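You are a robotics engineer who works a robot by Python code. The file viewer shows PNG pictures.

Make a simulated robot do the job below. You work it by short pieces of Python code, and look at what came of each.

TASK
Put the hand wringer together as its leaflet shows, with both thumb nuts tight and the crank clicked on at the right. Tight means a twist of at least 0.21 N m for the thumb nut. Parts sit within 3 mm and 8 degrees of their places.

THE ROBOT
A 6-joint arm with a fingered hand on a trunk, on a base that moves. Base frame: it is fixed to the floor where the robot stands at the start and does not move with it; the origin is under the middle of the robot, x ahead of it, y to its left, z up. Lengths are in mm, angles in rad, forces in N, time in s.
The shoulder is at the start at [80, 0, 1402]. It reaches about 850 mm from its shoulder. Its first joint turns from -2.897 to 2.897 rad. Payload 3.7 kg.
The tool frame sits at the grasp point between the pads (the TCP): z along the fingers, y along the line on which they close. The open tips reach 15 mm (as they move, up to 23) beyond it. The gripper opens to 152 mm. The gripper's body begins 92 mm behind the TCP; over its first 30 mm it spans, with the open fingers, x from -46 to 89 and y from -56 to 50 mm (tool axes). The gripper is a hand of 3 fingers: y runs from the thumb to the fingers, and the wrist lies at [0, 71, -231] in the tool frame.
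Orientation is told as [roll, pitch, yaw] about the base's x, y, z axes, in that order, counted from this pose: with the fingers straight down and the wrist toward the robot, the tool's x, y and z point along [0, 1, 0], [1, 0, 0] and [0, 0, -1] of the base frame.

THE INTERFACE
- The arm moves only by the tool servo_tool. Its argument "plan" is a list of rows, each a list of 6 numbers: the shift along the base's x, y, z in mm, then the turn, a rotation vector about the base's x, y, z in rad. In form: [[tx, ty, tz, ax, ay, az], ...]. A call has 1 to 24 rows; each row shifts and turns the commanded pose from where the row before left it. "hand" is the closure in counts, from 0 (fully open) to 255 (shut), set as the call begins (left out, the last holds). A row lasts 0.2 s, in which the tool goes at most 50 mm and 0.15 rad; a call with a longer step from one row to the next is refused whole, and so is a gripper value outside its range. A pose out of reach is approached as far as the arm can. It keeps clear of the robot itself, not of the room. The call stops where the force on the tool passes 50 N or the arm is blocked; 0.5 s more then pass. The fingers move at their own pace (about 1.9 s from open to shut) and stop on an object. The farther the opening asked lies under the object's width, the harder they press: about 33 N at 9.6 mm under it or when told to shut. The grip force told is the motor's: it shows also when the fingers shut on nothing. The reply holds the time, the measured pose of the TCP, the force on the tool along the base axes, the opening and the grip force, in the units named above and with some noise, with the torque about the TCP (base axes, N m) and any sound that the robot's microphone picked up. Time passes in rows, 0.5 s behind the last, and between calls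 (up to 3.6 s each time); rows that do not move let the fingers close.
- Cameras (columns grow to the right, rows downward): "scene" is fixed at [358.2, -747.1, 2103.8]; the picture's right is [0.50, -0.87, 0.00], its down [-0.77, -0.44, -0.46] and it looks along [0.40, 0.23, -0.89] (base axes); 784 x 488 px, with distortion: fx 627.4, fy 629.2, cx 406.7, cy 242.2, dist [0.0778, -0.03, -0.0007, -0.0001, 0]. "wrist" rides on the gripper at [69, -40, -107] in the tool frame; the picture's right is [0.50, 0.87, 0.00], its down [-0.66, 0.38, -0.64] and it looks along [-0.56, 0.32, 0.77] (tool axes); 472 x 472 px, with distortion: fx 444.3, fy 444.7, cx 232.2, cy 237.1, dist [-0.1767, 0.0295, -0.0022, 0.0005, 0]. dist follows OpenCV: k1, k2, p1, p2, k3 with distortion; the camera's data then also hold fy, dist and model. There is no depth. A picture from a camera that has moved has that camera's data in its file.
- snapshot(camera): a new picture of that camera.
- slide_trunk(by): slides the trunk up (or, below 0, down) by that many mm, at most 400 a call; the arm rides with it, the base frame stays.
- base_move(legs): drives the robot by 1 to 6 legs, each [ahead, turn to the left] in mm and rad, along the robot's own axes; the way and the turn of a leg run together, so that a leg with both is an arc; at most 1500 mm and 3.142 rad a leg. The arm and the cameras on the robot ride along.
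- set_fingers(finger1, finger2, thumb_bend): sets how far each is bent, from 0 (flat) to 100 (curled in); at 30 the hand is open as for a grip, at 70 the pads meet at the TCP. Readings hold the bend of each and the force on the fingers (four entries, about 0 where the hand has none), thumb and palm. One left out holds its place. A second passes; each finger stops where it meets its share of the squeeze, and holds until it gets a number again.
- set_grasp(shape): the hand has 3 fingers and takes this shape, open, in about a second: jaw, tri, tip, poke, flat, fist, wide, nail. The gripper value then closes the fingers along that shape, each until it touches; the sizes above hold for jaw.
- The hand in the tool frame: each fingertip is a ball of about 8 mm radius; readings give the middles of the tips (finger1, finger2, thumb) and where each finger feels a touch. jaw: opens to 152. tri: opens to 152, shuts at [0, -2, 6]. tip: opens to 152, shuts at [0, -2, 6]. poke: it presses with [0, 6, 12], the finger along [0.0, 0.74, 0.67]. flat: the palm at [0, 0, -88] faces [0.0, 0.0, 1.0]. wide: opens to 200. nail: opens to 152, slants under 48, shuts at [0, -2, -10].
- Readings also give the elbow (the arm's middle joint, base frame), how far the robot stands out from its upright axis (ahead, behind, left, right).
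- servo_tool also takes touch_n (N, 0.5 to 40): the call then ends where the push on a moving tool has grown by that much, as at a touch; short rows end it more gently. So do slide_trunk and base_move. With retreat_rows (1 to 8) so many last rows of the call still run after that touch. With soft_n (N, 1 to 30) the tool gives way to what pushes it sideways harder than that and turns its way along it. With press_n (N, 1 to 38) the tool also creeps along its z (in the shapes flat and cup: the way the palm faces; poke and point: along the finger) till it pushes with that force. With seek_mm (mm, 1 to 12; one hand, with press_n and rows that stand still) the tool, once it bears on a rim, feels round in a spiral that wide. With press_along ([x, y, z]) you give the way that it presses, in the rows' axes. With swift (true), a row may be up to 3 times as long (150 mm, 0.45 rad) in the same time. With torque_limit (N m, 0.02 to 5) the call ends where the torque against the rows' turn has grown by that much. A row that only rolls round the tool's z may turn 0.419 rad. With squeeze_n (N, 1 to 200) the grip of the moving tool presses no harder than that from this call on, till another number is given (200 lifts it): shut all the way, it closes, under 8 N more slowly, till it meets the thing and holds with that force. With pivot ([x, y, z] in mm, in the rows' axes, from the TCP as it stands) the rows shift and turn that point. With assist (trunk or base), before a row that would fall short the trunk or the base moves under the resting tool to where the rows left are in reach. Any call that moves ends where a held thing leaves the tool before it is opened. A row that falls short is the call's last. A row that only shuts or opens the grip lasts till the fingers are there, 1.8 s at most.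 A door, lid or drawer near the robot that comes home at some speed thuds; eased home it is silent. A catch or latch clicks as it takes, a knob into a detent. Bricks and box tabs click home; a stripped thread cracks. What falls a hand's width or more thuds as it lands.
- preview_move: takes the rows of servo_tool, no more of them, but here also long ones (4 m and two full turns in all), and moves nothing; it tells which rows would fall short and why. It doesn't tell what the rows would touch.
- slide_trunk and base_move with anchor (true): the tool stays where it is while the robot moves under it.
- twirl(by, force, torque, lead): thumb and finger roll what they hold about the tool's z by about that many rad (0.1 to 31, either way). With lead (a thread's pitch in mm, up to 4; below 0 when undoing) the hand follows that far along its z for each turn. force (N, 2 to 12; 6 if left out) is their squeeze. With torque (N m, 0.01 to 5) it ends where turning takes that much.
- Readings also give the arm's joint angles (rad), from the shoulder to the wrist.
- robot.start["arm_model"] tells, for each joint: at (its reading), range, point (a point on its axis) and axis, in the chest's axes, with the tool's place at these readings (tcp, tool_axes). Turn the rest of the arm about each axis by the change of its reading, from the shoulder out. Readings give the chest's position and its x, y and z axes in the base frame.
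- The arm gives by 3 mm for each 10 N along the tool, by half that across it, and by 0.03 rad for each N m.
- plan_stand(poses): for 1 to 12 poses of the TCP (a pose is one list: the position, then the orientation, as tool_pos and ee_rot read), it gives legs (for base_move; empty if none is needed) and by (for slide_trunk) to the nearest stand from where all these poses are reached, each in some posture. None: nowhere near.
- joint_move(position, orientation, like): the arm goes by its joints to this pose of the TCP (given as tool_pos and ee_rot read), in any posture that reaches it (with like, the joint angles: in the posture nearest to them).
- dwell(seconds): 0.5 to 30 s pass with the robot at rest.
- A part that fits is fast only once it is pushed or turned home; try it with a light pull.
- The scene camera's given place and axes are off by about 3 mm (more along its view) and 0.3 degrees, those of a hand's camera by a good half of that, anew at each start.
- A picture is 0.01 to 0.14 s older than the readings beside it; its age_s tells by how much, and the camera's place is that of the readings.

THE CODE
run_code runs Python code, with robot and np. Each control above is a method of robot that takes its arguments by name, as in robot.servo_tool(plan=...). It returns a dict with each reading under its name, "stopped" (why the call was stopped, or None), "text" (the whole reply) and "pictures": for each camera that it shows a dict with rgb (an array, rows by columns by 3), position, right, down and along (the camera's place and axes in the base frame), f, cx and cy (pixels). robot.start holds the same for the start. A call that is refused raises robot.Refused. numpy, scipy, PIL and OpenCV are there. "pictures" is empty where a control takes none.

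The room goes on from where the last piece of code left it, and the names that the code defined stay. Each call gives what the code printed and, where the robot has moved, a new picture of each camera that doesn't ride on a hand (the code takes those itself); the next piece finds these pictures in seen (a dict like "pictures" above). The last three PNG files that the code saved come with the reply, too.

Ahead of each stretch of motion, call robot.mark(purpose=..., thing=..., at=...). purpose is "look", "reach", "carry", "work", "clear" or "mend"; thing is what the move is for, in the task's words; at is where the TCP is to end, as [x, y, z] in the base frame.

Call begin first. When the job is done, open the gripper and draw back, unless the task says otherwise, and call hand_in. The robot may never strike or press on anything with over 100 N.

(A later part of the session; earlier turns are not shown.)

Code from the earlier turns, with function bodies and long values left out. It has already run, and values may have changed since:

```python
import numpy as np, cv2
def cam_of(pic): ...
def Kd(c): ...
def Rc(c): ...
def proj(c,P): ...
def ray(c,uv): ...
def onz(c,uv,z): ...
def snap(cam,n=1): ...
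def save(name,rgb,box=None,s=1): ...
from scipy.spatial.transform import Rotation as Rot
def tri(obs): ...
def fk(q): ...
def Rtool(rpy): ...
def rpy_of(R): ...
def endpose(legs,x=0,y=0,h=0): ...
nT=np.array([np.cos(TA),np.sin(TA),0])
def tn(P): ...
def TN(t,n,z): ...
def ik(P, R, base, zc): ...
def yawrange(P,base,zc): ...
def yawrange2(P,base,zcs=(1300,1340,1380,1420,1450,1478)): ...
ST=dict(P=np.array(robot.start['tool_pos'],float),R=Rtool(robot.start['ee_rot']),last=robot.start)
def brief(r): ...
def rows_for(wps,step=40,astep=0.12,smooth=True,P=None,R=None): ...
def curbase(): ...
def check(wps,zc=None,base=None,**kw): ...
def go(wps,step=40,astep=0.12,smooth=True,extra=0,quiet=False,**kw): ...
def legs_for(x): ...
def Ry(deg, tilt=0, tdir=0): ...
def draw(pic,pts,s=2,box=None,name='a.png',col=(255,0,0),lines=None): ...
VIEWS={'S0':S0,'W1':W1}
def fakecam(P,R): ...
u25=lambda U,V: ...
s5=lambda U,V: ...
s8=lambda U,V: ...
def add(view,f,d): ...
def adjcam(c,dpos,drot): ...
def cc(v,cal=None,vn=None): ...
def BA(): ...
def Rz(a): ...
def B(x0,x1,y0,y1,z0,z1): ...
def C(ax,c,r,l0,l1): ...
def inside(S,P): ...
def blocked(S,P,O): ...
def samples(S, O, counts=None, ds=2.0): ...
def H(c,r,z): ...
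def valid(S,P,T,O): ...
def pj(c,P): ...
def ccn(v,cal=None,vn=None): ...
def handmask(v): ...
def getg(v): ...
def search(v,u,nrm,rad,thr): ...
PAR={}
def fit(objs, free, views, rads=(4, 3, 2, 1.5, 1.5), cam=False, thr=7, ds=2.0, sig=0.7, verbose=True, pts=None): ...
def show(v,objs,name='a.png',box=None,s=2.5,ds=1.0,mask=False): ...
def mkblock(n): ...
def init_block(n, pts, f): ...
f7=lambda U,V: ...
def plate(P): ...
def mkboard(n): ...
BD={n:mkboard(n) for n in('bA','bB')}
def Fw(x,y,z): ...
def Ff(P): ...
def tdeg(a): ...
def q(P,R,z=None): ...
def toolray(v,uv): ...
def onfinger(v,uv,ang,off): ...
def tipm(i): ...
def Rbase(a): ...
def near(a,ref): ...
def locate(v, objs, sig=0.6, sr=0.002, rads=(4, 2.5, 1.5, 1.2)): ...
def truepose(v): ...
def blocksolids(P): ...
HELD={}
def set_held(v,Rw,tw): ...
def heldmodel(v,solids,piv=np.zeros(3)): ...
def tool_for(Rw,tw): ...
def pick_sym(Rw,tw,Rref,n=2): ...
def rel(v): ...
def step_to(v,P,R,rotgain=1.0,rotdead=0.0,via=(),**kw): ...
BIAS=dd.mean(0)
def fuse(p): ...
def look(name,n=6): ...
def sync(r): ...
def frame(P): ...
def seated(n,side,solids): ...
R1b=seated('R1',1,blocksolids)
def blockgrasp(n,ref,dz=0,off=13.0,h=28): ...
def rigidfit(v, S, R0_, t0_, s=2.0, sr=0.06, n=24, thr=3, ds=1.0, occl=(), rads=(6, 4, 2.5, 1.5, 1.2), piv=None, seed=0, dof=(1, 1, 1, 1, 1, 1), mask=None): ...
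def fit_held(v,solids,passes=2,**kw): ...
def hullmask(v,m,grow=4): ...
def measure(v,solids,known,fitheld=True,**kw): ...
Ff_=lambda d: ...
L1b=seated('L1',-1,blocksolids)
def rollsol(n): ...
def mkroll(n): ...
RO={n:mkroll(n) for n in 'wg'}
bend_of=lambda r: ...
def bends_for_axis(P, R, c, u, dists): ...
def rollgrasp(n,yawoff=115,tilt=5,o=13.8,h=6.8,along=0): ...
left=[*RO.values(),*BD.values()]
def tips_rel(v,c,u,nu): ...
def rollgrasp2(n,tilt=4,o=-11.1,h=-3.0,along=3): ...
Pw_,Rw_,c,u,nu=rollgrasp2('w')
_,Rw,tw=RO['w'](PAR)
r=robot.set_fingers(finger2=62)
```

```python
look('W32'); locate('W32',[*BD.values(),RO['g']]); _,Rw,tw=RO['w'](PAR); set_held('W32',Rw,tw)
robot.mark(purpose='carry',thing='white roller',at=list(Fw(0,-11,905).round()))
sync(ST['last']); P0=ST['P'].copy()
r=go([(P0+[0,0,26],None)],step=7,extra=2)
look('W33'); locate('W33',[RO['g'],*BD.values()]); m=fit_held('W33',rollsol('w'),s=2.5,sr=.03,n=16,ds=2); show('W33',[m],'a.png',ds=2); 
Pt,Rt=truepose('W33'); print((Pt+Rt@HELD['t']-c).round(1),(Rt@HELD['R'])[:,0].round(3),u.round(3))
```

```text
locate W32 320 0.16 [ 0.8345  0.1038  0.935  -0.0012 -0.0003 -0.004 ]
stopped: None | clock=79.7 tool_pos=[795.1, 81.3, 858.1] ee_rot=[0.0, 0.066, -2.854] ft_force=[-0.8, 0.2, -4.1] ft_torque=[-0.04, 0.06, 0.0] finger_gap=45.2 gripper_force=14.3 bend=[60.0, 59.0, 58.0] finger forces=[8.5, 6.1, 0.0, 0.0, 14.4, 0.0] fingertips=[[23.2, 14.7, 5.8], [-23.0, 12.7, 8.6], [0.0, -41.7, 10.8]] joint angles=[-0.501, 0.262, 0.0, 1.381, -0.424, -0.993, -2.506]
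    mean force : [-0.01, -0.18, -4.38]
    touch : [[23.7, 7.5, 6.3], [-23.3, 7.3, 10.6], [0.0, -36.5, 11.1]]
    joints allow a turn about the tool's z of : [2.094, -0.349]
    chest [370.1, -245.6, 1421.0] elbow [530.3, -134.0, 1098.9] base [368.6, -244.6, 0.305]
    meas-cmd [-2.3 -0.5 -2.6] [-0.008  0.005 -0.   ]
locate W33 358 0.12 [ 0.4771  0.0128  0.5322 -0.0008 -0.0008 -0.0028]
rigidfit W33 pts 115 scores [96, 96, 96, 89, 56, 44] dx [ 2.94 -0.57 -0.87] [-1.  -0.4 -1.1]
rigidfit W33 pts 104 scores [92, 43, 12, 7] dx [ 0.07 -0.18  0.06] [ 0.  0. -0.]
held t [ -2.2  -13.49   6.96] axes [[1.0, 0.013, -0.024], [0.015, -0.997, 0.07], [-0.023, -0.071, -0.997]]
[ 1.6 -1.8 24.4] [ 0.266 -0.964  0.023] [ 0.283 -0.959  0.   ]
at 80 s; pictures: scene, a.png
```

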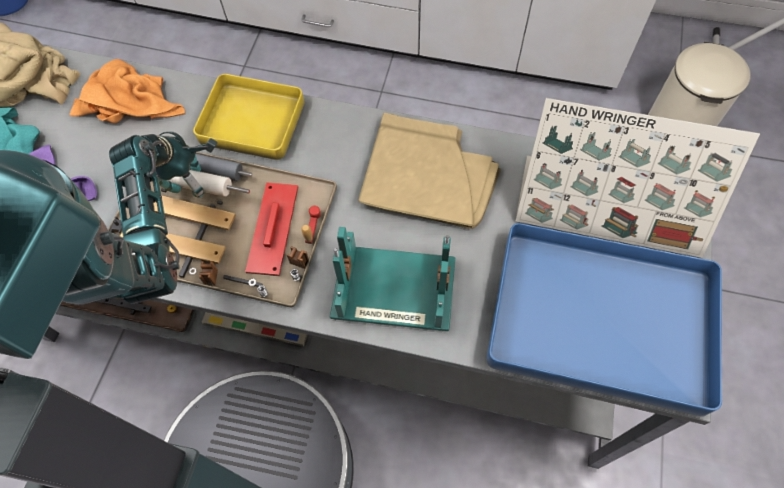

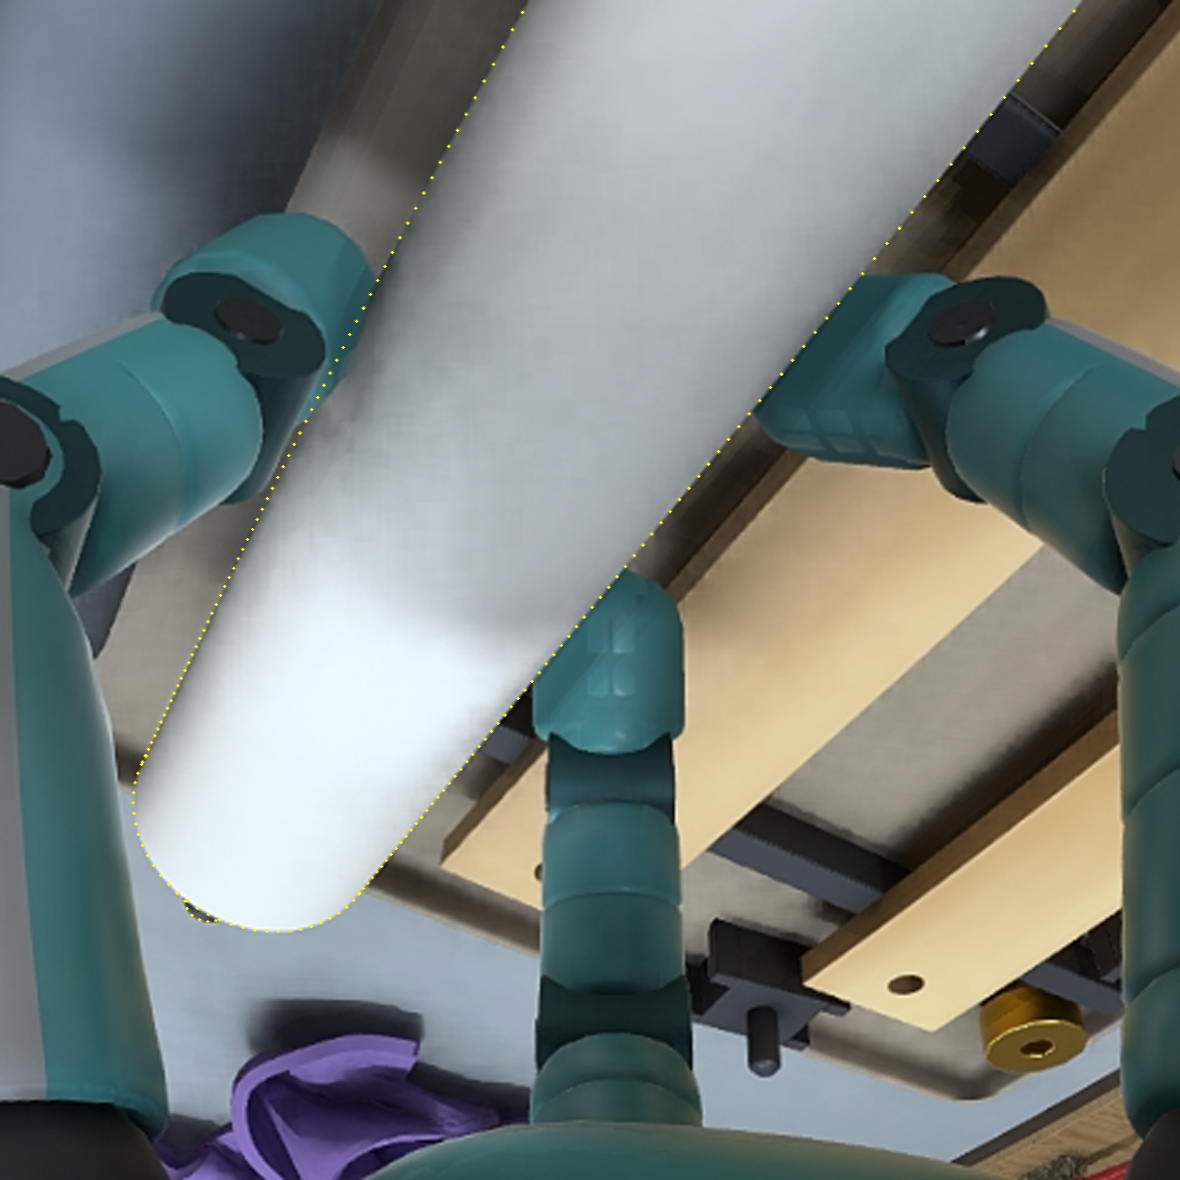

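```python
def Rxt(deg): return Rot.from_euler('x',np.radians(deg)).as_matrix()
def smoothstep(x): x=np.clip(x,0,1); return x*x*(3-2*x)
from scipy.interpolate import PchipInterpolator
def spin_path(keys,N):
    # keys: (s, t, n, z, yaw, tilt about tool x)
    K=np.array(keys,float); f=PchipInterpolator(K[:,0],K[:,1:]); out=[]
    for s in np.linspace(K[0,0],K[-1,0],N+1)[1:]:
        t,n,z,y,th=f(s); out.append((TN(t,n,z),Ry(y)@Rxt(-th)))
    return out
print((Ry(0)@Rxt(-20))[:,2]@nT)
def check_path(path,zc=None):
    b,z=curbase(); s=[];Pp,Rp=ST['P'],ST['R']; mx=0;ma=0
    for i,(P,R) in enumerate(path):
        o=ik(P,R,b,zc or z); s.append('OUT' if not o else '%.2f/%d/%.1f'%(o[0][1],o[0][3],o[0][0][6]))
        if i: mx=max(mx,np.linalg.norm(P-Pp)); ma=max(ma,np.linalg.norm(Rot.from_matrix(R@Rp.T).as_rotvec()))
        Pp,Rp=P,R
    print(s,'max step',round(mx,1),round(ma,3))
print(tn(ST['P']),tdeg(rpy_of(ST['R'])[2]))
keys=[(0,161,783,913,179,-4),(1,185,745,920,130,0),(2,215,700,920,75,14),(3,240,680,920,20,24),(4,270,680,925,-35,24),(5,320,700,950,-90,12),(6,410,745,1005,-140,2),(7,540,770,1048,-170,0),(8,665,735,1052,-174,0)]
path=spin_path(keys,54); check_path(path,1475)
```

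```text
0.3420201433256686
[162. 785. 861.] 178.97784526966302
['0.64/510/-2.4', '0.77/510/-2.2', '0.78/511/-2.1', '0.69/512/-2.0', '0.60/514/-1.9', '0.52/515/-1.8', '0.43/517/-1.7', '0.35/517/-1.6', '0.27/515/-1.5', '0.19/511/-1.4', '0.13/505/-1.3', '0.07/498/-1.2', '0.02/490/-1.1', '-0.02/483/-1.0', '-0.04/475/-0.8', '-0.06/467/-0.7', '-0.07/458/-0.6', '-0.07/450/-0.4', '-0.07/445/-0.2', '-0.07/441/-0.1', '-0.07/440/0.1', '-0.06/440/0.2', '-0.05/439/0.4', '-0.04/439/0.6', '-0.02/439/0.7', '0.00/439/0.8', '0.03/439/1.0', '0.05/440/1.1', '0.07/442/1.2', '0.08/444/1.4', '0.09/445/1.5', '0.11/446/1.6', '0.14/445/1.7', '0.17/443/1.8', '0.20/441/1.8', '0.24/438/1.9', '0.27/435/2.0', '0.30/432/2.1', '0.33/429/2.2', '0.36/426/2.3', '0.38/425/2.3', '0.39/425/2.4', '0.41/425/2.4', '0.42/427/2.5', '0.43/431/2.5', '0.44/436/2.6', '0.44/443/2.6', '0.45/450/2.5', '0.45/457/2.5', '0.45/463/2.5', '0.45/469/2.5', '0.45/475/2.4', '0.44/481/2.4', '0.43/487/2.3'] max step 21.9 0.151
at 80 s; pictures: none, as the robot has not moved
```

```python
r=robot.slide_trunk(by=54); brief(r); sync(r); b,zc=curbase(); print(tn(ST['P']))
t0_,n0_,z0_=tn(ST['P'])
keys=[(0,t0_,n0_,z0_,179,-4),(1,180,755,915,130,4),(2,205,725,912,77,22),(3,235,715,910,22,32),(4,265,715,915,-33,29),(5,320,720,945,-88,13),(6,410,750,1005,-138,2),(7,540,770,1048,-168,0),(8,665,735,1052,-174,0)]
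path=spin_path(keys,60); check_path(path)
def rows_of(path):
    Pp,Rp=ST['P'],ST['R']; rows=[]
    for P,R in path:
        rows.append([round(float(x),5) for x in(*(P-Pp),*Rot.from_matrix(R@Rp.T).as_rotvec())]); Pp,Rp=P,R
    return rows
rows=rows_of(path); print(np.abs(np.linalg.norm(np.array(rows)[:,3:],axis=1)).max())
coarse=rows_of(path[2::3]); print(robot.preview_move(plan=coarse)['text'])
ends=[ (P+R@HELD['t']+s*(R@HELD['R'])[:,0]) for P,R in path for s in(-124,-91,0,91,146)]
print('min z',min(e[2] for e in ends)); print('near left wall',[tn(e).tolist() for e in ends if abs(Ff(e)[0]+105)<30 and abs(Ff(e)[1])<75])
```

```text
stopped: None | clock=80.9 tool_pos=[794.7, 83.0, 911.6] ee_rot=[0.0, 0.066, -2.854] ft_force=[0.1, -0.4, -3.9] ft_torque=[0.0, 0.08, 0.01] finger_gap=45.1 gripper_force=14.6 bend=[60.0, 59.0, 58.0] finger forces=[8.5, 6.1, 0.0, 0.0, 14.5, 0.1] fingertips=[[23.2, 14.7, 5.8], [-23.0, 12.7, 8.6], [0.0, -41.7, 10.8]] joint angles=[-0.503, 0.264, 0.0, 1.379, -0.426, -0.991, -2.505]
    touch : [[23.5, 7.3, 6.1], [-23.0, 7.4, 9.9], [-0.3, -36.6, 11.1]]
    chest [371.4, -245.5, 1474.4] elbow [529.9, -133.4, 1152.8] base [368.6, -244.6, 0.305]
[161. 784. 912.]
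['0.63/512/-2.4', '0.74/514/-2.3', '0.81/516/-2.2', '0.73/519/-2.1', '0.66/521/-2.0', '0.58/524/-1.9', '0.52/526/-1.8', '0.45/527/-1.7', '0.39/527/-1.6', '0.33/525/-1.6', '0.28/521/-1.5', '0.23/517/-1.4', '0.20/510/-1.3', '0.17/504/-1.2', '0.14/497/-1.1', '0.12/491/-1.0', '0.11/483/-0.8', '0.11/476/-0.7', '0.11/469/-0.6', '0.12/462/-0.5', '0.13/457/-0.3', '0.13/454/-0.2', '0.13/452/-0.0', '0.13/452/0.1', '0.13/452/0.3', '0.12/454/0.4', '0.12/455/0.6', '0.13/457/0.7', '0.13/460/0.8', '0.14/462/0.9', '0.14/465/1.1', '0.14/467/1.2', '0.14/468/1.3', '0.14/469/1.4', '0.14/468/1.5', '0.15/466/1.6', '0.17/463/1.7', '0.19/459/1.7', '0.21/455/1.8', '0.24/450/1.9', '0.26/446/2.0', '0.29/441/2.1', '0.32/436/2.1', '0.34/432/2.2', '0.36/430/2.3', '0.37/428/2.3', '0.38/427/2.4', '0.39/427/2.4', '0.40/429/2.5', '0.41/432/2.5', '0.42/436/2.5', '0.43/441/2.5', '0.43/448/2.5', '0.44/454/2.5', '0.44/459/2.5', '0.44/465/2.5', '0.44/470/2.4', '0.44/475/2.4', '0.43/480/2.4', '0.43/486/2.4'] max step 19.6 0.137
0.13707140365517528
every row is in reach
fingertips at the last pose, as now bent (base frame): [[897.0, -441.0, 1047.0], [880.0, -398.0, 1044.0], [938.0, -397.0, 1043.0]]
min z 893.5954598405992
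near left wall []
at 81 s; pictures: scene
```

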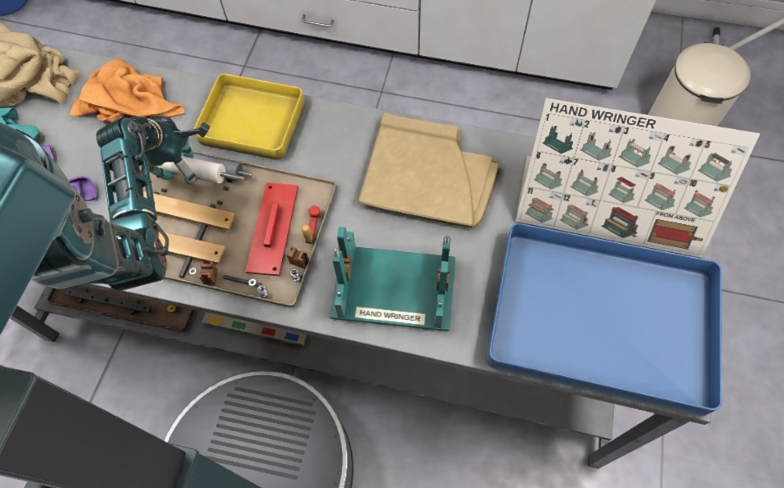

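```python
def run_path(path,chunk=24,**kw):
    i=0
    while i<len(path):
        r=robot.servo_tool(plan=rows_of(path[i:i+chunk]),**kw); ST['last']=r
        if r['stopped']: sync(r); brief(r); return r
        ST['P'],ST['R']=path[min(i+chunk,len(path))-1]; i+=chunk
        print('  row',i,'err',(np.array(r['tool_pos'])+BIAS-ST['P']).round(1),'F',r['ft_force'],'fingers',r['finger forces'],r.get('touch'))
    return r
Pg,Rg=pick_sym(Rz(PAR['fa']),Fw(0,0,1044),Ry(-174),1)
def roller_pose(x,y,z,Rref,tilt=0):
    # tool pose that puts the held roller's centre at frame (x,y,z), axis along the frame, with the least turn from Rref
    a=Rref@HELD['R'][:,0]; X=Rz(PAR['fa'])@[1,0,0]; X=X*np.sign(a@X); v=np.cross(a,X); M=Rot.from_rotvec(v/np.linalg.norm(v)*np.arcsin(np.linalg.norm(v))).as_matrix(); R=M@Rref
    return Fw(x,y,z)-R@HELD['t'],R
Pg,Rg=roller_pose(0,0,1044,Ry(-174.2)); print(tn(Pg),rpy_of(Rg))
keys[-1]=(8,655,730,1052,-174,0); keys.append((8.7,*tn(Pg),-174.2,0))
path=spin_path(keys,66); path[-1]=(Pg,Rg); check_path(path)
r=run_path(path,22); brief(r)
known=[frame,L1b,R1b]
m,e=measure('W34',rollsol('w'),known,ds=2,s=1.5,sr=.02); show('W34',[frame,m],'a.png',ds=2)
```

```text
[ 682.  637. 1051.] [-0.0239591   0.00016533 -2.72253699]
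['0.63/512/-2.4', '0.74/514/-2.3', '0.81/516/-2.2', '0.73/519/-2.1', '0.66/521/-2.0', '0.59/524/-1.9', '0.52/526/-1.8', '0.46/527/-1.7', '0.39/527/-1.6', '0.34/525/-1.6', '0.28/522/-1.5', '0.24/517/-1.4', '0.20/511/-1.3', '0.17/505/-1.2', '0.15/498/-1.1', '0.13/492/-1.0', '0.11/485/-0.9', '0.11/477/-0.8', '0.11/470/-0.6', '0.12/464/-0.5', '0.13/458/-0.4', '0.13/455/-0.2', '0.13/453/-0.1', '0.13/452/0.1', '0.13/452/0.2', '0.12/453/0.4', '0.12/455/0.5', '0.13/457/0.6', '0.13/459/0.8', '0.14/461/0.9', '0.14/464/1.0', '0.14/466/1.1', '0.14/468/1.2', '0.14/469/1.3', '0.14/469/1.4', '0.15/467/1.5', '0.16/465/1.6', '0.18/461/1.7', '0.20/457/1.8', '0.23/453/1.9', '0.25/448/1.9', '0.28/443/2.0', '0.30/438/2.1', '0.33/434/2.2', '0.35/431/2.2', '0.36/429/2.3', '0.38/428/2.3', '0.39/427/2.4', '0.40/428/2.4', '0.41/430/2.5', '0.41/434/2.5', '0.42/438/2.5', '0.43/444/2.5', '0.43/450/2.5', '0.43/456/2.5', '0.44/461/2.5', '0.44/466/2.4', '0.43/470/2.4', '0.43/474/2.4', '0.42/476/2.4', '0.41/475/2.4', '0.39/473/2.3', '0.36/468/2.3', '0.33/461/2.3', '0.30/453/2.3', '0.24/450/2.2'] max step 22.0 0.135
  row 22 err [ 0.7 -1.   0.9] F [-0.1, 0.7, -4.7] fingers [7.9, 5.1, 0.1, 0.1, 15.6, 0.1] [[22.4, 6.5, 5.3], [-22.0, 6.2, 9.2], [-0.2, -36.8, 10.5]]
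  row 44 err [ 3.  -0.8 -0.7] F [-1.0, -0.5, -4.3] fingers [8.9, 6.1, 0.1, 0.0, 15.5, 0.1] [[21.0, 6.3, 5.7], [-21.3, 6.4, 9.6], [0.3, -36.6, 11.0]]
  row 66 err [ 2.  -2.6  3.2] F [0.2, 0.1, -4.6] fingers [9.1, 6.3, 0.0, 0.0, 15.7, 0.1] [[20.6, 6.0, 6.5], [-20.6, 6.0, 9.3], [0.2, -37.0, 11.1]]
stopped: None | clock=95.7 tool_pos=[813.8, -460.7, 1054.1] ee_rot=[-0.026, 0.008, -2.722] ft_force=[0.2, 0.1, -4.6] ft_torque=[-0.03, 0.11, -0.04] finger_gap=43.7 gripper_force=15.8 bend=[62.0, 61.0, 58.0] finger forces=[9.1, 6.3, 0.0, 0.0, 15.7, 0.1] fingertips=[[21.0, 12.5, 5.1], [-21.0, 11.6, 8.9], [-0.2, -42.8, 11.6]] joint angles=[1.038, 0.408, 0.0, 1.719, 0.658, -1.765, 2.255]
    touch : [[20.6, 6.0, 6.5], [-20.6, 6.0, 9.3], [0.2, -37.0, 11.1]]
    joints allow a turn about the tool's z of : [0.698, -0.524]
    chest [370.4, -247.8, 1474.3] elbow [570.5, -333.3, 1175.6] base [368.6, -244.6, 0.305]
locate W34 129 0.15 [ 0.2662 -0.1962  0.3477 -0.0016 -0.     -0.0022]
rigidfit W34 pts 109 scores [64, 64, 63, 63, 45, 31] dx [ 0.94  0.97 -1.98] [-2.  -0.8  0.3]
rigidfit W34 pts 108 scores [66, 44, 33, 9] dx [-0.18  0.37 -0.1 ] [-0.1 -0.   0. ]
held t [ -2.86 -14.91   7.85] axes [[0.998, 0.007, -0.064], [0.011, -0.997, 0.071], [-0.064, -0.071, -0.995]]
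part in frame [   2.79    3.   1046.8 ] rot deg [-3.68 -2.25  0.19]
at 96 s; pictures: scene, a.png
```

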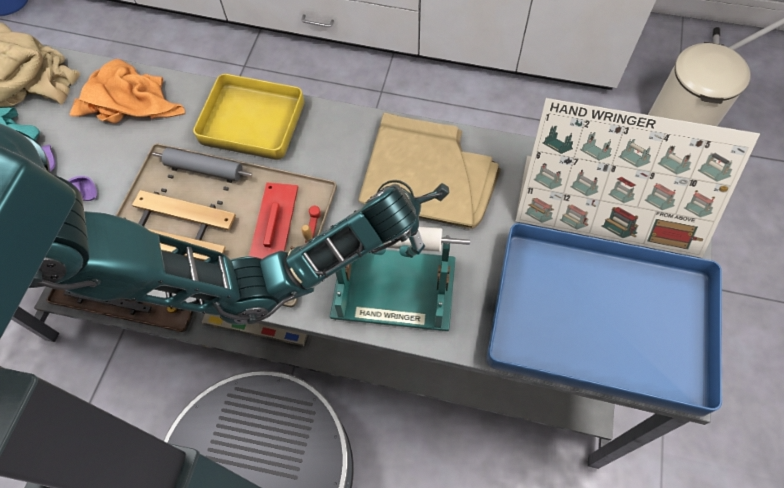

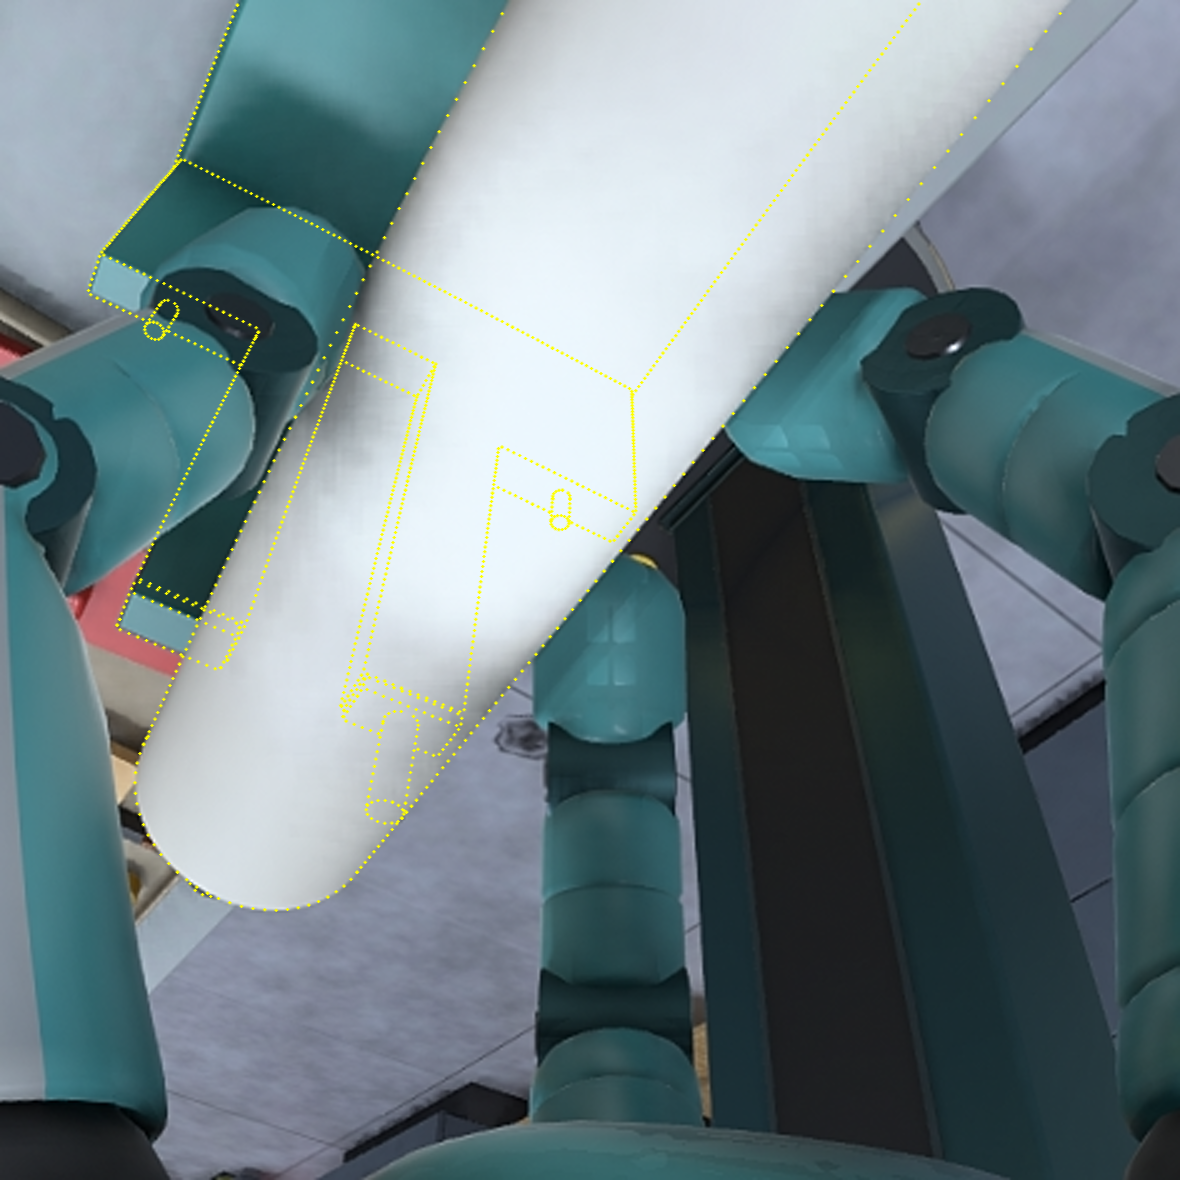

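```python
def scene_check(name,objs,box,s=8):
    VIEWS[name]=snap('scene',8); return show(name,objs,'b.png',box=box,s=s,ds=3)
Pt,Rt=truepose('W34'); Pg,Rg=roller_pose(0,0,936,Rt)
r=step_to('W34',Pg,Rg,via=[(Pg+[0,0,95],Rg)],step=14,extra=1,touch_n=5)
m,e=measure('W35',rollsol('w'),known,ds=2,s=1.5,sr=.02); show('W35',[frame,m],'a.png',ds=2)
scene_check('S2',[frame,m],(325,220,485,335));
```

```text
stopped: None | clock=100.7 tool_pos=[809.6, -459.1, 941.9] ee_rot=[-0.068, 0.004, -2.727] ft_force=[-0.6, 0.1, -5.0] ft_torque=[-0.08, 0.08, -0.04] finger_gap=43.4 gripper_force=15.9 bend=[62.0, 61.0, 58.0] finger forces=[9.0, 6.4, 0.0, 0.0, 15.7, 0.1] fingertips=[[19.8, 12.3, 4.5], [-21.0, 11.6, 8.9], [-0.2, -42.8, 11.6]] joint angles=[1.052, 0.344, 0.0, 1.386, 0.661, -1.48, 2.03]
    touch : [[21.0, 6.0, 5.0], [-21.7, 6.8, 9.3], [-0.2, -37.8, 11.1]]
    joints allow a turn about the tool's z of : [0.873, -1.222]
    chest [370.5, -247.2, 1474.2] elbow [555.2, -323.2, 1164.1] base [368.6, -244.6, 0.305]
    meas-cmd [-2.3  1.  -1.6] [0.002 0.004 0.002]
locate W35 259 0.1 [ 0.2726  0.8242 -0.8066 -0.0006  0.0005 -0.001 ]
rigidfit W35 pts 107 scores [95, 95, 95, 95, 95, 95] dx [ 0.19 -0.34  0.01] [0. 0. 0.]
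rigidfit W35 pts 106 scores [94, 55, 26, 18] dx [ 0.02 -0.04  0.02] [ 0.  0. -0.]
held t [ -2.44 -14.97   7.82] axes [[0.998, 0.006, -0.064], [0.01, -0.997, 0.071], [-0.063, -0.071, -0.995]]
part in frame [ -1.5   -0.67 932.7 ] rot deg [-3.91  0.12  0.09]
at 101 s; pictures: scene, a.png, b.png
```

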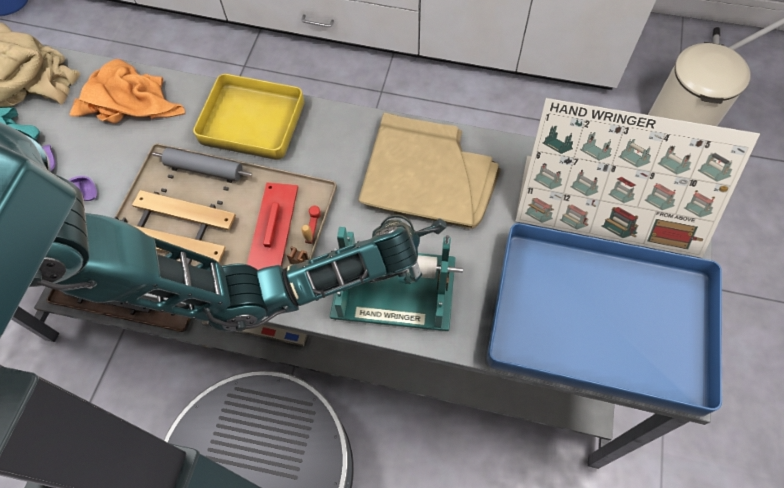

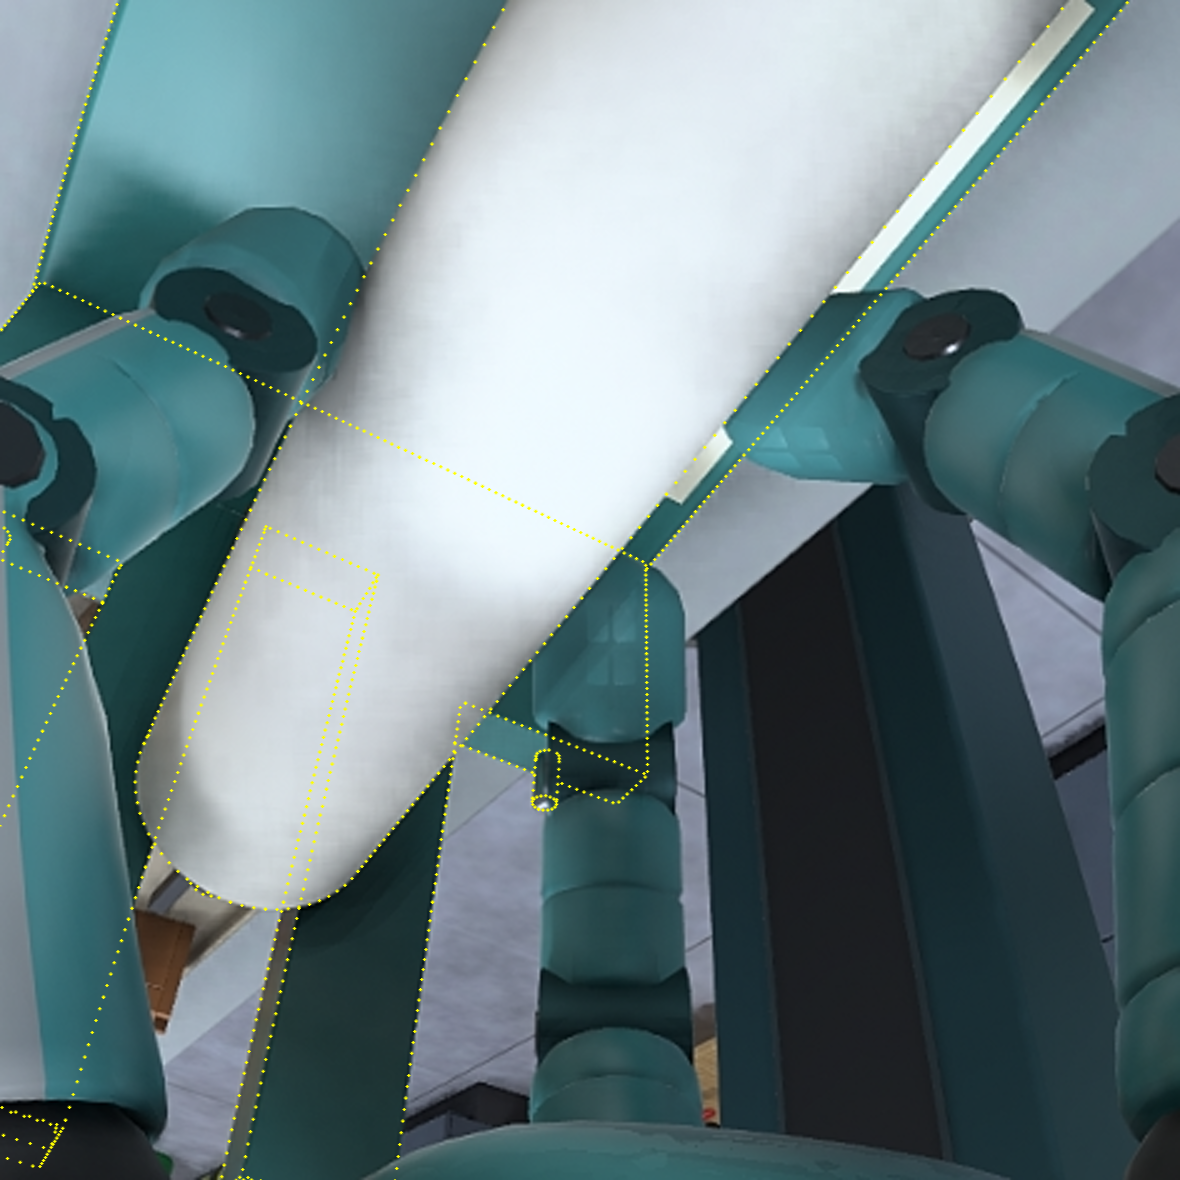

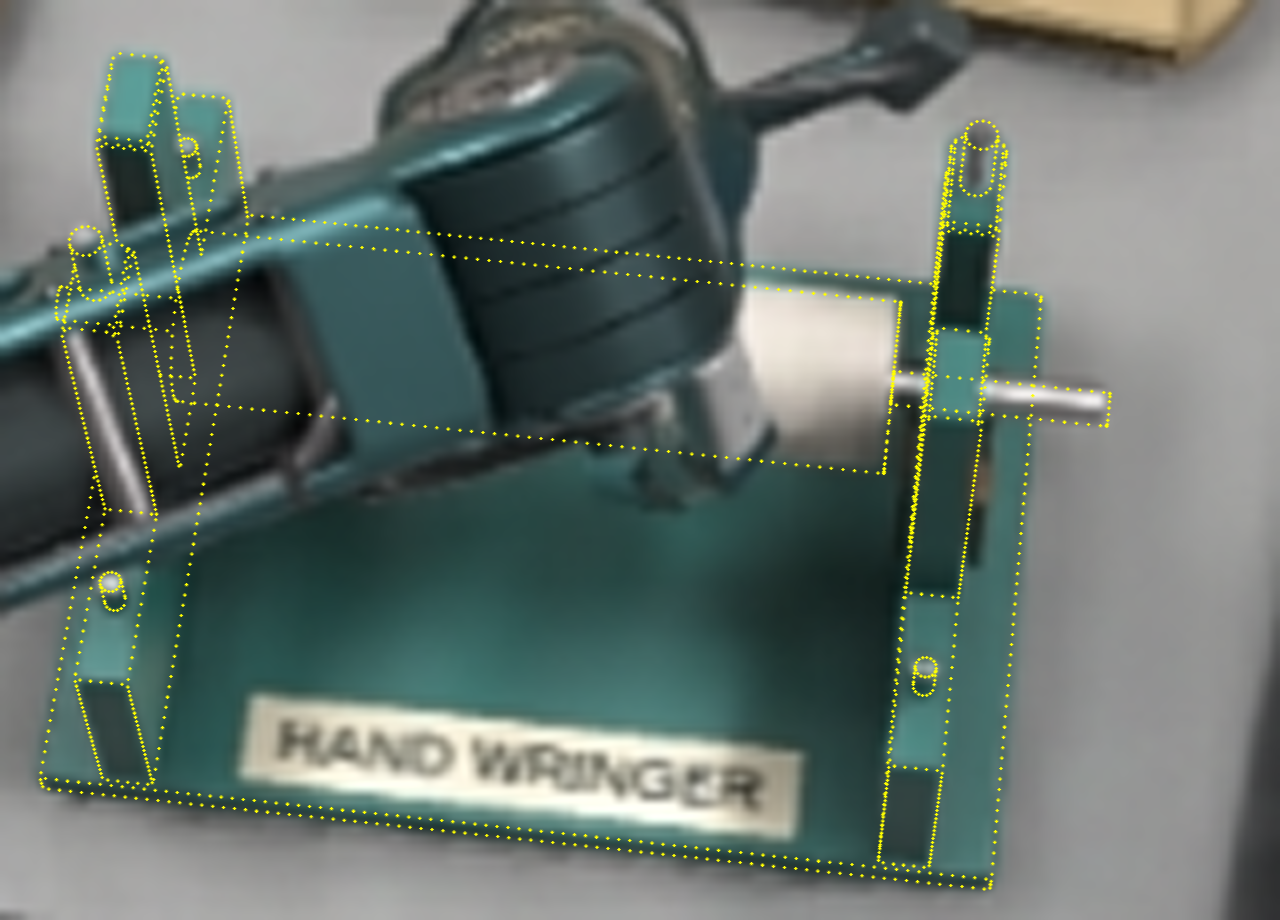

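```python
Pt,Rt=truepose('W35'); d=Ff_([1.2,0.5,0])
r=robot.servo_tool(plan=[[d[0],d[1],-1,0,0,0]]+[[0,0,-4,0,0,0]]*7+[[0,0,-2,0,0,0]]*3,touch_n=3.5); brief(r); sync(r)
m,e=measure('W36',rollsol('w'),known,ds=2,s=1.5,sr=.02); scene_check('S3',[frame,m],(325,220,485,335));
```

```text
stopped: stopped in row 7: the force on the tool changed by as much as was asked; the commanded pose now lies on the row's line, as far along as the tool got | clock=102.6 tool_pos=[809.1, -458.1, 924.4] ee_rot=[-0.069, 0.003, -2.727] ft_force=[0.7, -0.7, -3.3] ft_torque=[0.06, 0.12, 0.0] finger_gap=42.8 gripper_force=15.4 bend=[63.0, 61.0, 58.0] finger forces=[7.1, 8.0, 0.0, 0.0, 15.7, 0.1] fingertips=[[18.8, 11.1, 5.3], [-20.2, 11.9, 8.0], [-0.2, -42.8, 11.6]] joint angles=[1.051, 0.347, 0.0, 1.316, 0.667, -1.431, 1.993]
    touch : [[19.2, 5.8, 6.5], [-20.3, 6.0, 9.0], [-0.6, -37.9, 11.0]]
    joints allow a turn about the tool's z of : [0.873, -1.92]
    stopped in row 7 : the force on the tool changed by as much as was asked; the commanded pose now lies on the row's line, as far along as the tool got
    chest [370.3, -247.3, 1474.2] elbow [558.2, -322.0, 1162.3] base [368.6, -244.6, 0.305]
locate W36 232 0.11 [ 0.6982  0.9615 -0.4216  0.0006 -0.0006 -0.0018]
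rigidfit W36 pts 102 scores [37, 37, 36, 34, 34, 33] dx [0.2  0.04 4.32] [4.7 1.7 0.1]
rigidfit W36 pts 97 scores [76, 52, 30, 20] dx [ 0.29 -0.   -0.61] [0.5 0.2 0.6]
held t [ -3.33 -15.78   6.71] axes [[0.999, -0.006, 0.034], [-0.008, -0.998, 0.066], [0.033, -0.066, -0.997]]
part in frame [ -2.21   1.22 917.85] rot deg [-3.56  5.82  0.92]
at 103 s; pictures: scene, b.png
```

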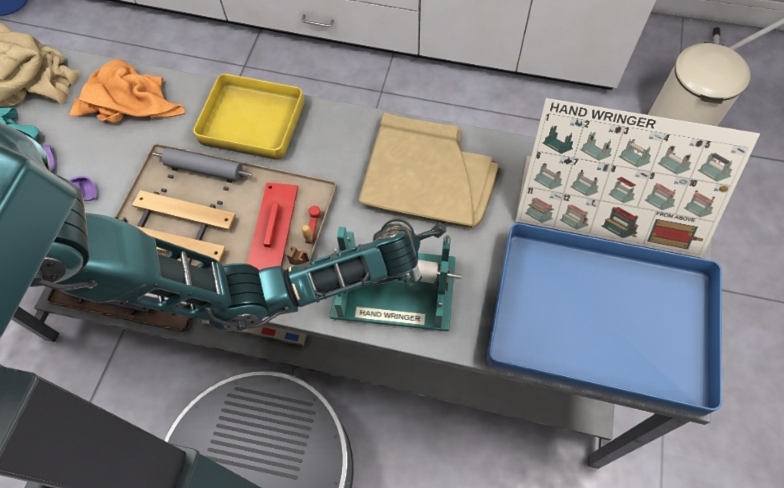

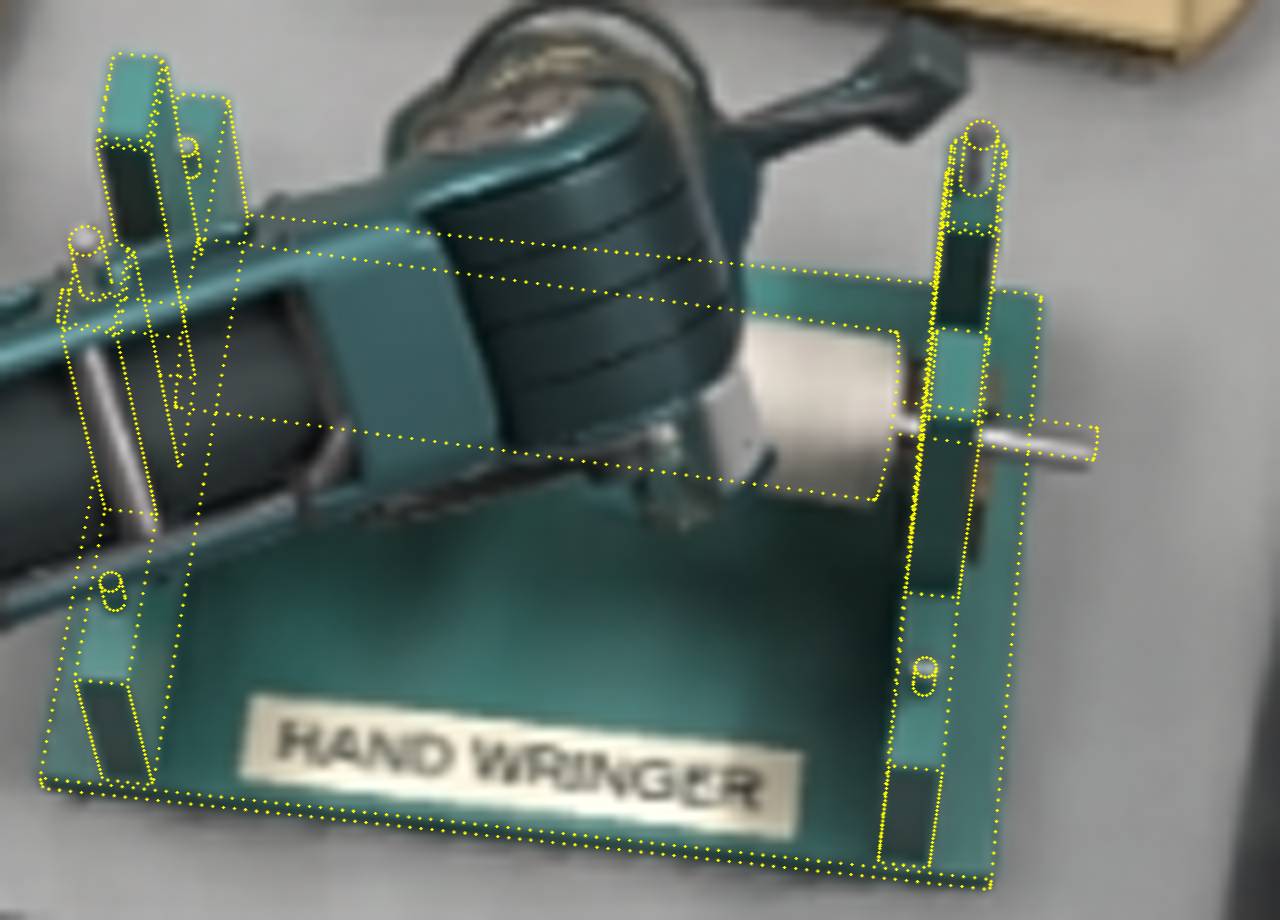

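```python
robot.mark(purpose='mend',thing='white roller',at=list(Fw(2,-14,908).round()))
d=Ff_([4.0,-0.8,0])
r=robot.servo_tool(plan=[[d[0]/2,d[1]/2,0.5,0,0,0],[d[0]/2,d[1]/2,0,0,0,0],[0,0,-3,0,0,0],[0,0,-2,0,0,0]],touch_n=4); brief(r); sync(r)
m,e=measure('W37',rollsol('w'),known,ds=2,s=1.5,sr=.025,n=16); scene_check('S3',[frame,m],(325,220,485,335)); show('W37',[m],'a.png',ds=2,s=2)
```

```text
stopped: stopped in row 4: the force on the tool changed by as much as was asked; the commanded pose now lies on the row's line, as far along as the tool got | clock=104.0 tool_pos=[811.9, -462.2, 924.3] ee_rot=[-0.069, 0.003, -2.73] ft_force=[-0.6, 0.1, -4.4] ft_torque=[-0.03, 0.07, -0.01] finger_gap=42.6 gripper_force=15.3 bend=[63.0, 61.0, 58.0] finger forces=[8.9, 6.5, 0.1, 0.1, 15.9, 0.0] fingertips=[[18.8, 11.1, 5.3], [-20.2, 11.9, 8.0], [-0.2, -42.8, 11.6]] joint angles=[1.054, 0.358, 0.0, 1.3, 0.667, -1.426, 1.984]
    touch : [[18.3, 4.9, 5.7], [-20.1, 6.0, 8.7], [0.3, -38.8, 11.1]]
    joints allow a turn about the tool's z of : [0.873, -1.745]
    stopped in row 4 : the force on the tool changed by as much as was asked; the commanded pose now lies on the row's line, as far along as the tool got
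    chest [371.0, -247.3, 1474.2] elbow [557.1, -324.2, 1166.3] base [368.6, -244.6, 0.305]
locate W37 220 0.11 [ 0.3166  0.6663 -0.6306 -0.0002 -0.0003  0.0005]
rigidfit W37 pts 100 scores [88, 88, 88, 76, 76, 76] dx [ 0.18 -0.72 -2.15] [-1.  -0.1 -0.6]
rigidfit W37 pts 103 scores [91, 91, 34, 20] dx [-0.   -0.02 -0.02] [ 0.  0. -0.]
held t [ -2.23 -15.31   8.42] axes [[1.0, 0.005, 0.018], [0.004, -0.997, 0.071], [0.018, -0.071, -0.997]]
part in frame [  2.44   0.46 915.33] rot deg [-3.89  4.93  0.28]
at 104 s; pictures: scene, b.png, a.png
```

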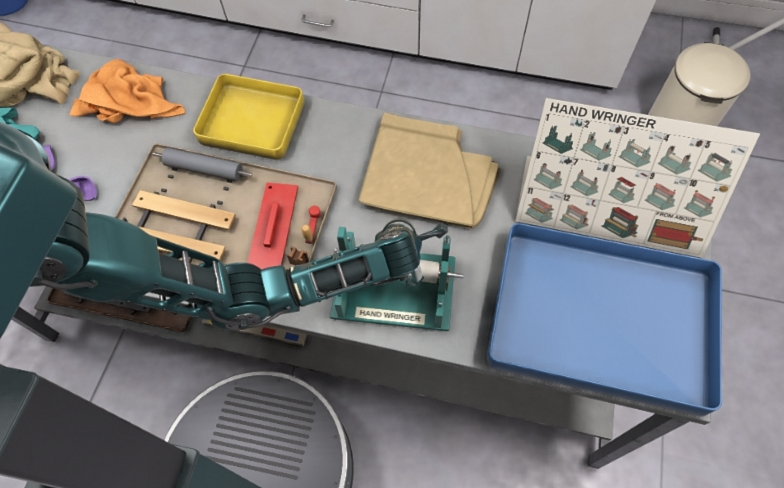

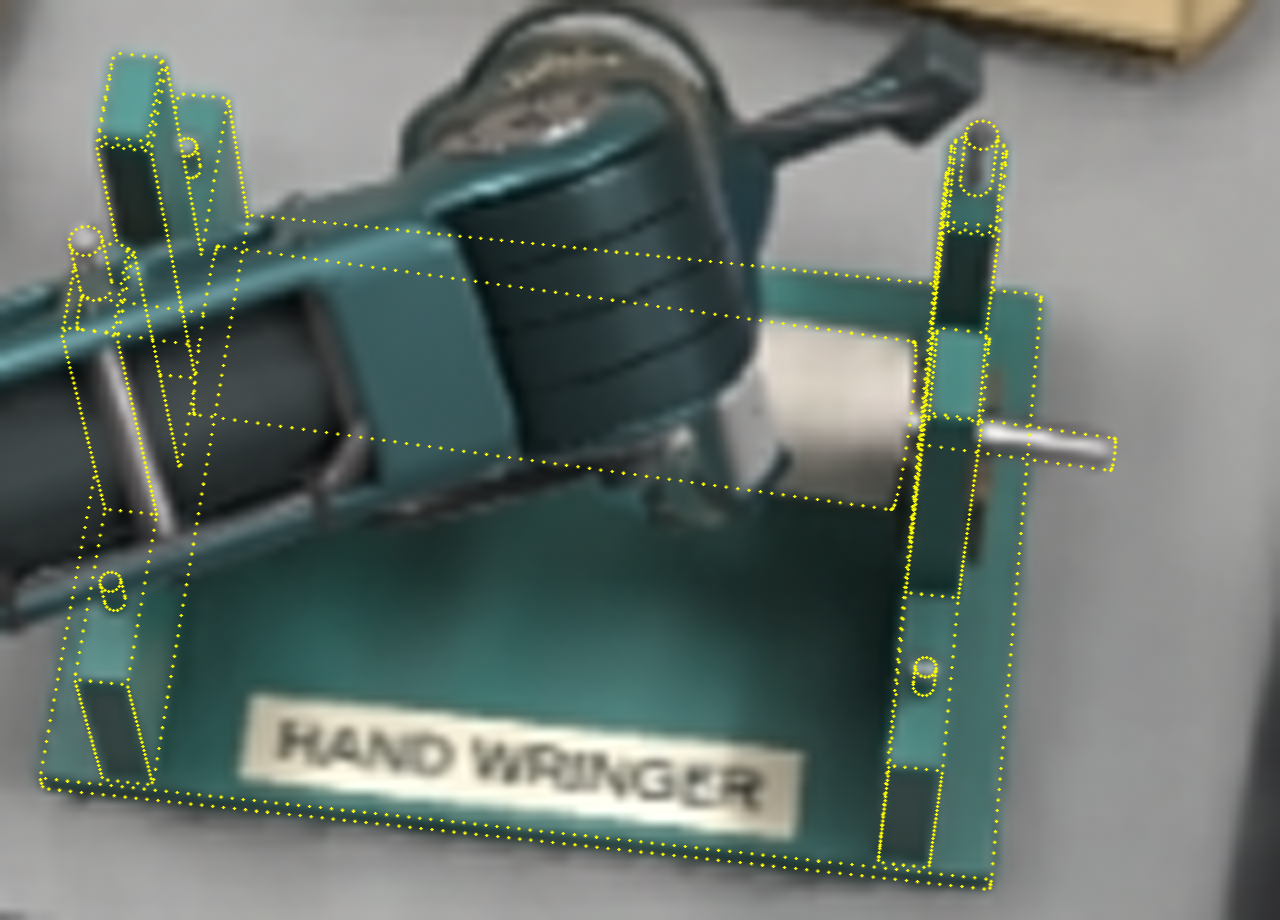

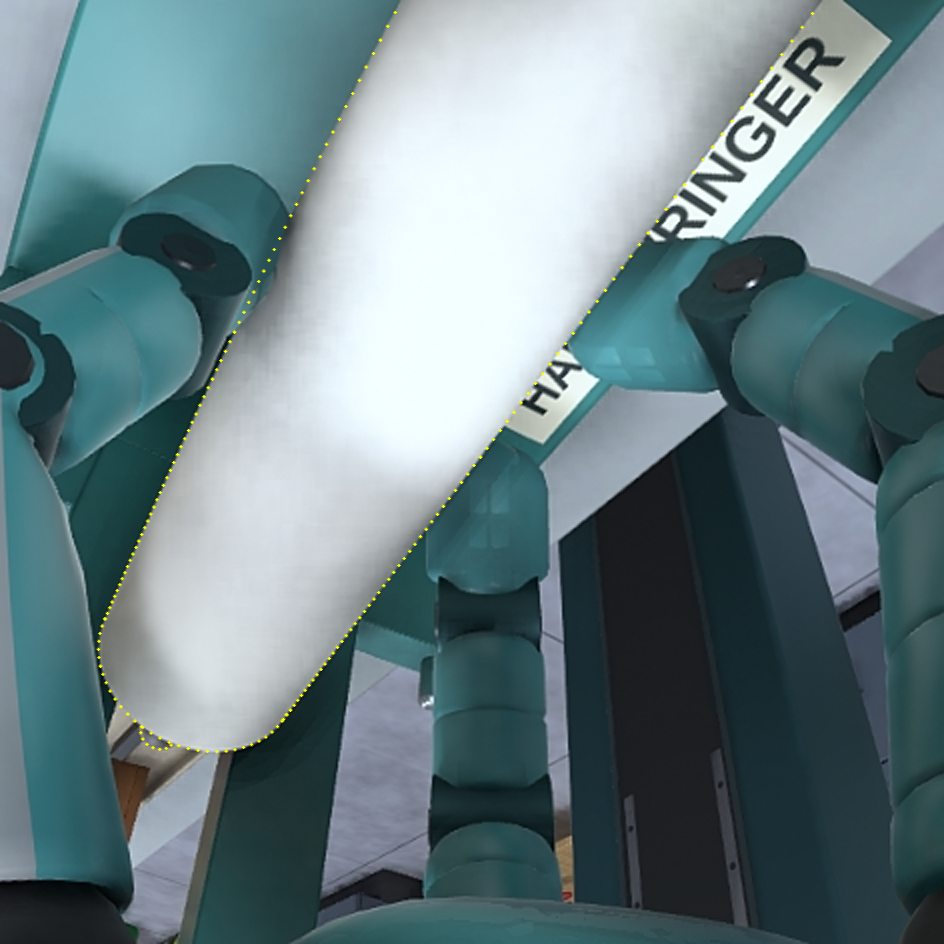

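```python
robot.mark(purpose='carry',thing='white roller',at=list(Fw(2,-14,908).round()))
Pt,Rt=truepose('W37'); Pg,Rg=roller_pose(1.0,0.1,906,Rt)
r=step_to('W37',Pg,Rg,step=3,astep=.02,smooth=False,touch_n=5,extra=1)
m,e=measure('W38',rollsol('w'),known,ds=2,s=1.5,sr=.02)
if not r['stopped'] and abs(e[0])<2.5 and abs(e[1])<2:
    r=robot.servo_tool(plan=[[0,0,-1.5,0,0,0]]*7,touch_n=4); brief(r); sync(r)
    m,e=measure('W39',rollsol('w'),known,ds=2,s=1.5,sr=.02)
scene_check('S3',[frame,m],(325,220,485,335));
```

```text
stopped: None | clock=105.6 tool_pos=[809.5, -459.9, 913.8] ee_rot=[0.023, 0.001, -2.729] ft_force=[-0.1, -0.6, -4.8] ft_torque=[0.0, 0.04, 0.01] finger_gap=42.6 gripper_force=15.6 bend=[63.0, 61.0, 58.0] finger forces=[8.9, 6.5, 0.1, 0.1, 15.8, 0.1] fingertips=[[18.8, 11.1, 5.3], [-20.2, 11.9, 8.0], [-0.2, -42.8, 11.6]] joint angles=[1.031, 0.291, 0.0, 1.365, 0.632, -1.349, 1.951]
    touch : [[19.8, 5.5, 7.3], [-20.9, 5.8, 8.8], [0.5, -38.4, 11.5]]
    joints allow a turn about the tool's z of : [0.873, -5.061]
    chest [370.4, -247.0, 1474.2] elbow [545.3, -313.8, 1157.8] base [368.6, -244.6, 0.305]
    meas-cmd [-2.   0.1 -0.6] [-0.005 -0.     0.002]
locate W38 196 0.09 [ 0.1952  0.4656 -0.9647 -0.0007  0.0002 -0.0009]
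rigidfit W38 pts 106 scores [96, 96, 96, 96, 96, 96] dx [ 0.01 -0.05  0.24] [0.2 0.1 0.1]
rigidfit W38 pts 105 scores [95, 63, 21, 18] dx [ 0.   -0.01 -0.  ] [ 0.  0. -0.]
held t [ -2.21 -15.35   8.33] axes [[1.0, 0.003, 0.023], [0.002, -0.998, 0.07], [0.023, -0.07, -0.997]]
part in frame [  1.62  -0.23 905.58] rot deg [-4.01 -0.05  0.14]
stopped: stopped in row 7: the force on the tool changed by as much as was asked; the commanded pose now lies on the row's line, as far along as the tool got | clock=107.5 tool_pos=[810.8, -460.2, 909.6] ee_rot=[0.023, 0.002, -2.729] ft_force=[0.0, 0.5, -1.8] ft_torque=[0.02, 0.07, 0.01] finger_gap=42.6 gripper_force=16.1 bend=[64.0, 61.0, 58.0] finger forces=[9.0, 6.7, 0.1, 0.1, 16.1, 0.0] fingertips=[[19.2, 11.0, 4.1], [-20.2, 11.9, 8.0], [-0.2, -42.8, 11.6]] joint angles=[1.031, 0.293, 0.0, 1.347, 0.635, -1.335, 1.941]
    touch : [[19.0, 4.7, 6.3], [-19.8, 5.4, 9.7], [0.1, -37.0, 10.8]]
    joints allow a turn about the tool's z of : [0.873, -5.061]
    stopped in row 7 : the force on the tool changed by as much as was asked; the commanded pose now lies on the row's line, as far along as the tool got
    chest [370.3, -246.9, 1474.2] elbow [545.3, -313.8, 1157.8] base [368.6, -244.6, 0.305]
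locate W39 187 0.11 [-0.0946  0.3096 -0.5819 -0.0002  0.0001 -0.0009]
rigidfit W39 pts 105 scores [94, 94, 94, 94, 94, 94] dx [ 0.07 -0.08  0.36] [0.3 0.1 0. ]
rigidfit W39 pts 105 scores [95, 75, 20, 12] dx [ 0.02 -0.03  0.01] [ 0.  0. -0.]
held t [ -2.11 -15.4    8.12] axes [[1.0, 0.003, 0.028], [0.001, -0.998, 0.07], [0.028, -0.07, -0.997]]
part in frame [  1.82   0.34 901.46] rot deg [-3.92  0.3   0.18]
at 107 s; pictures: scene, b.png
```

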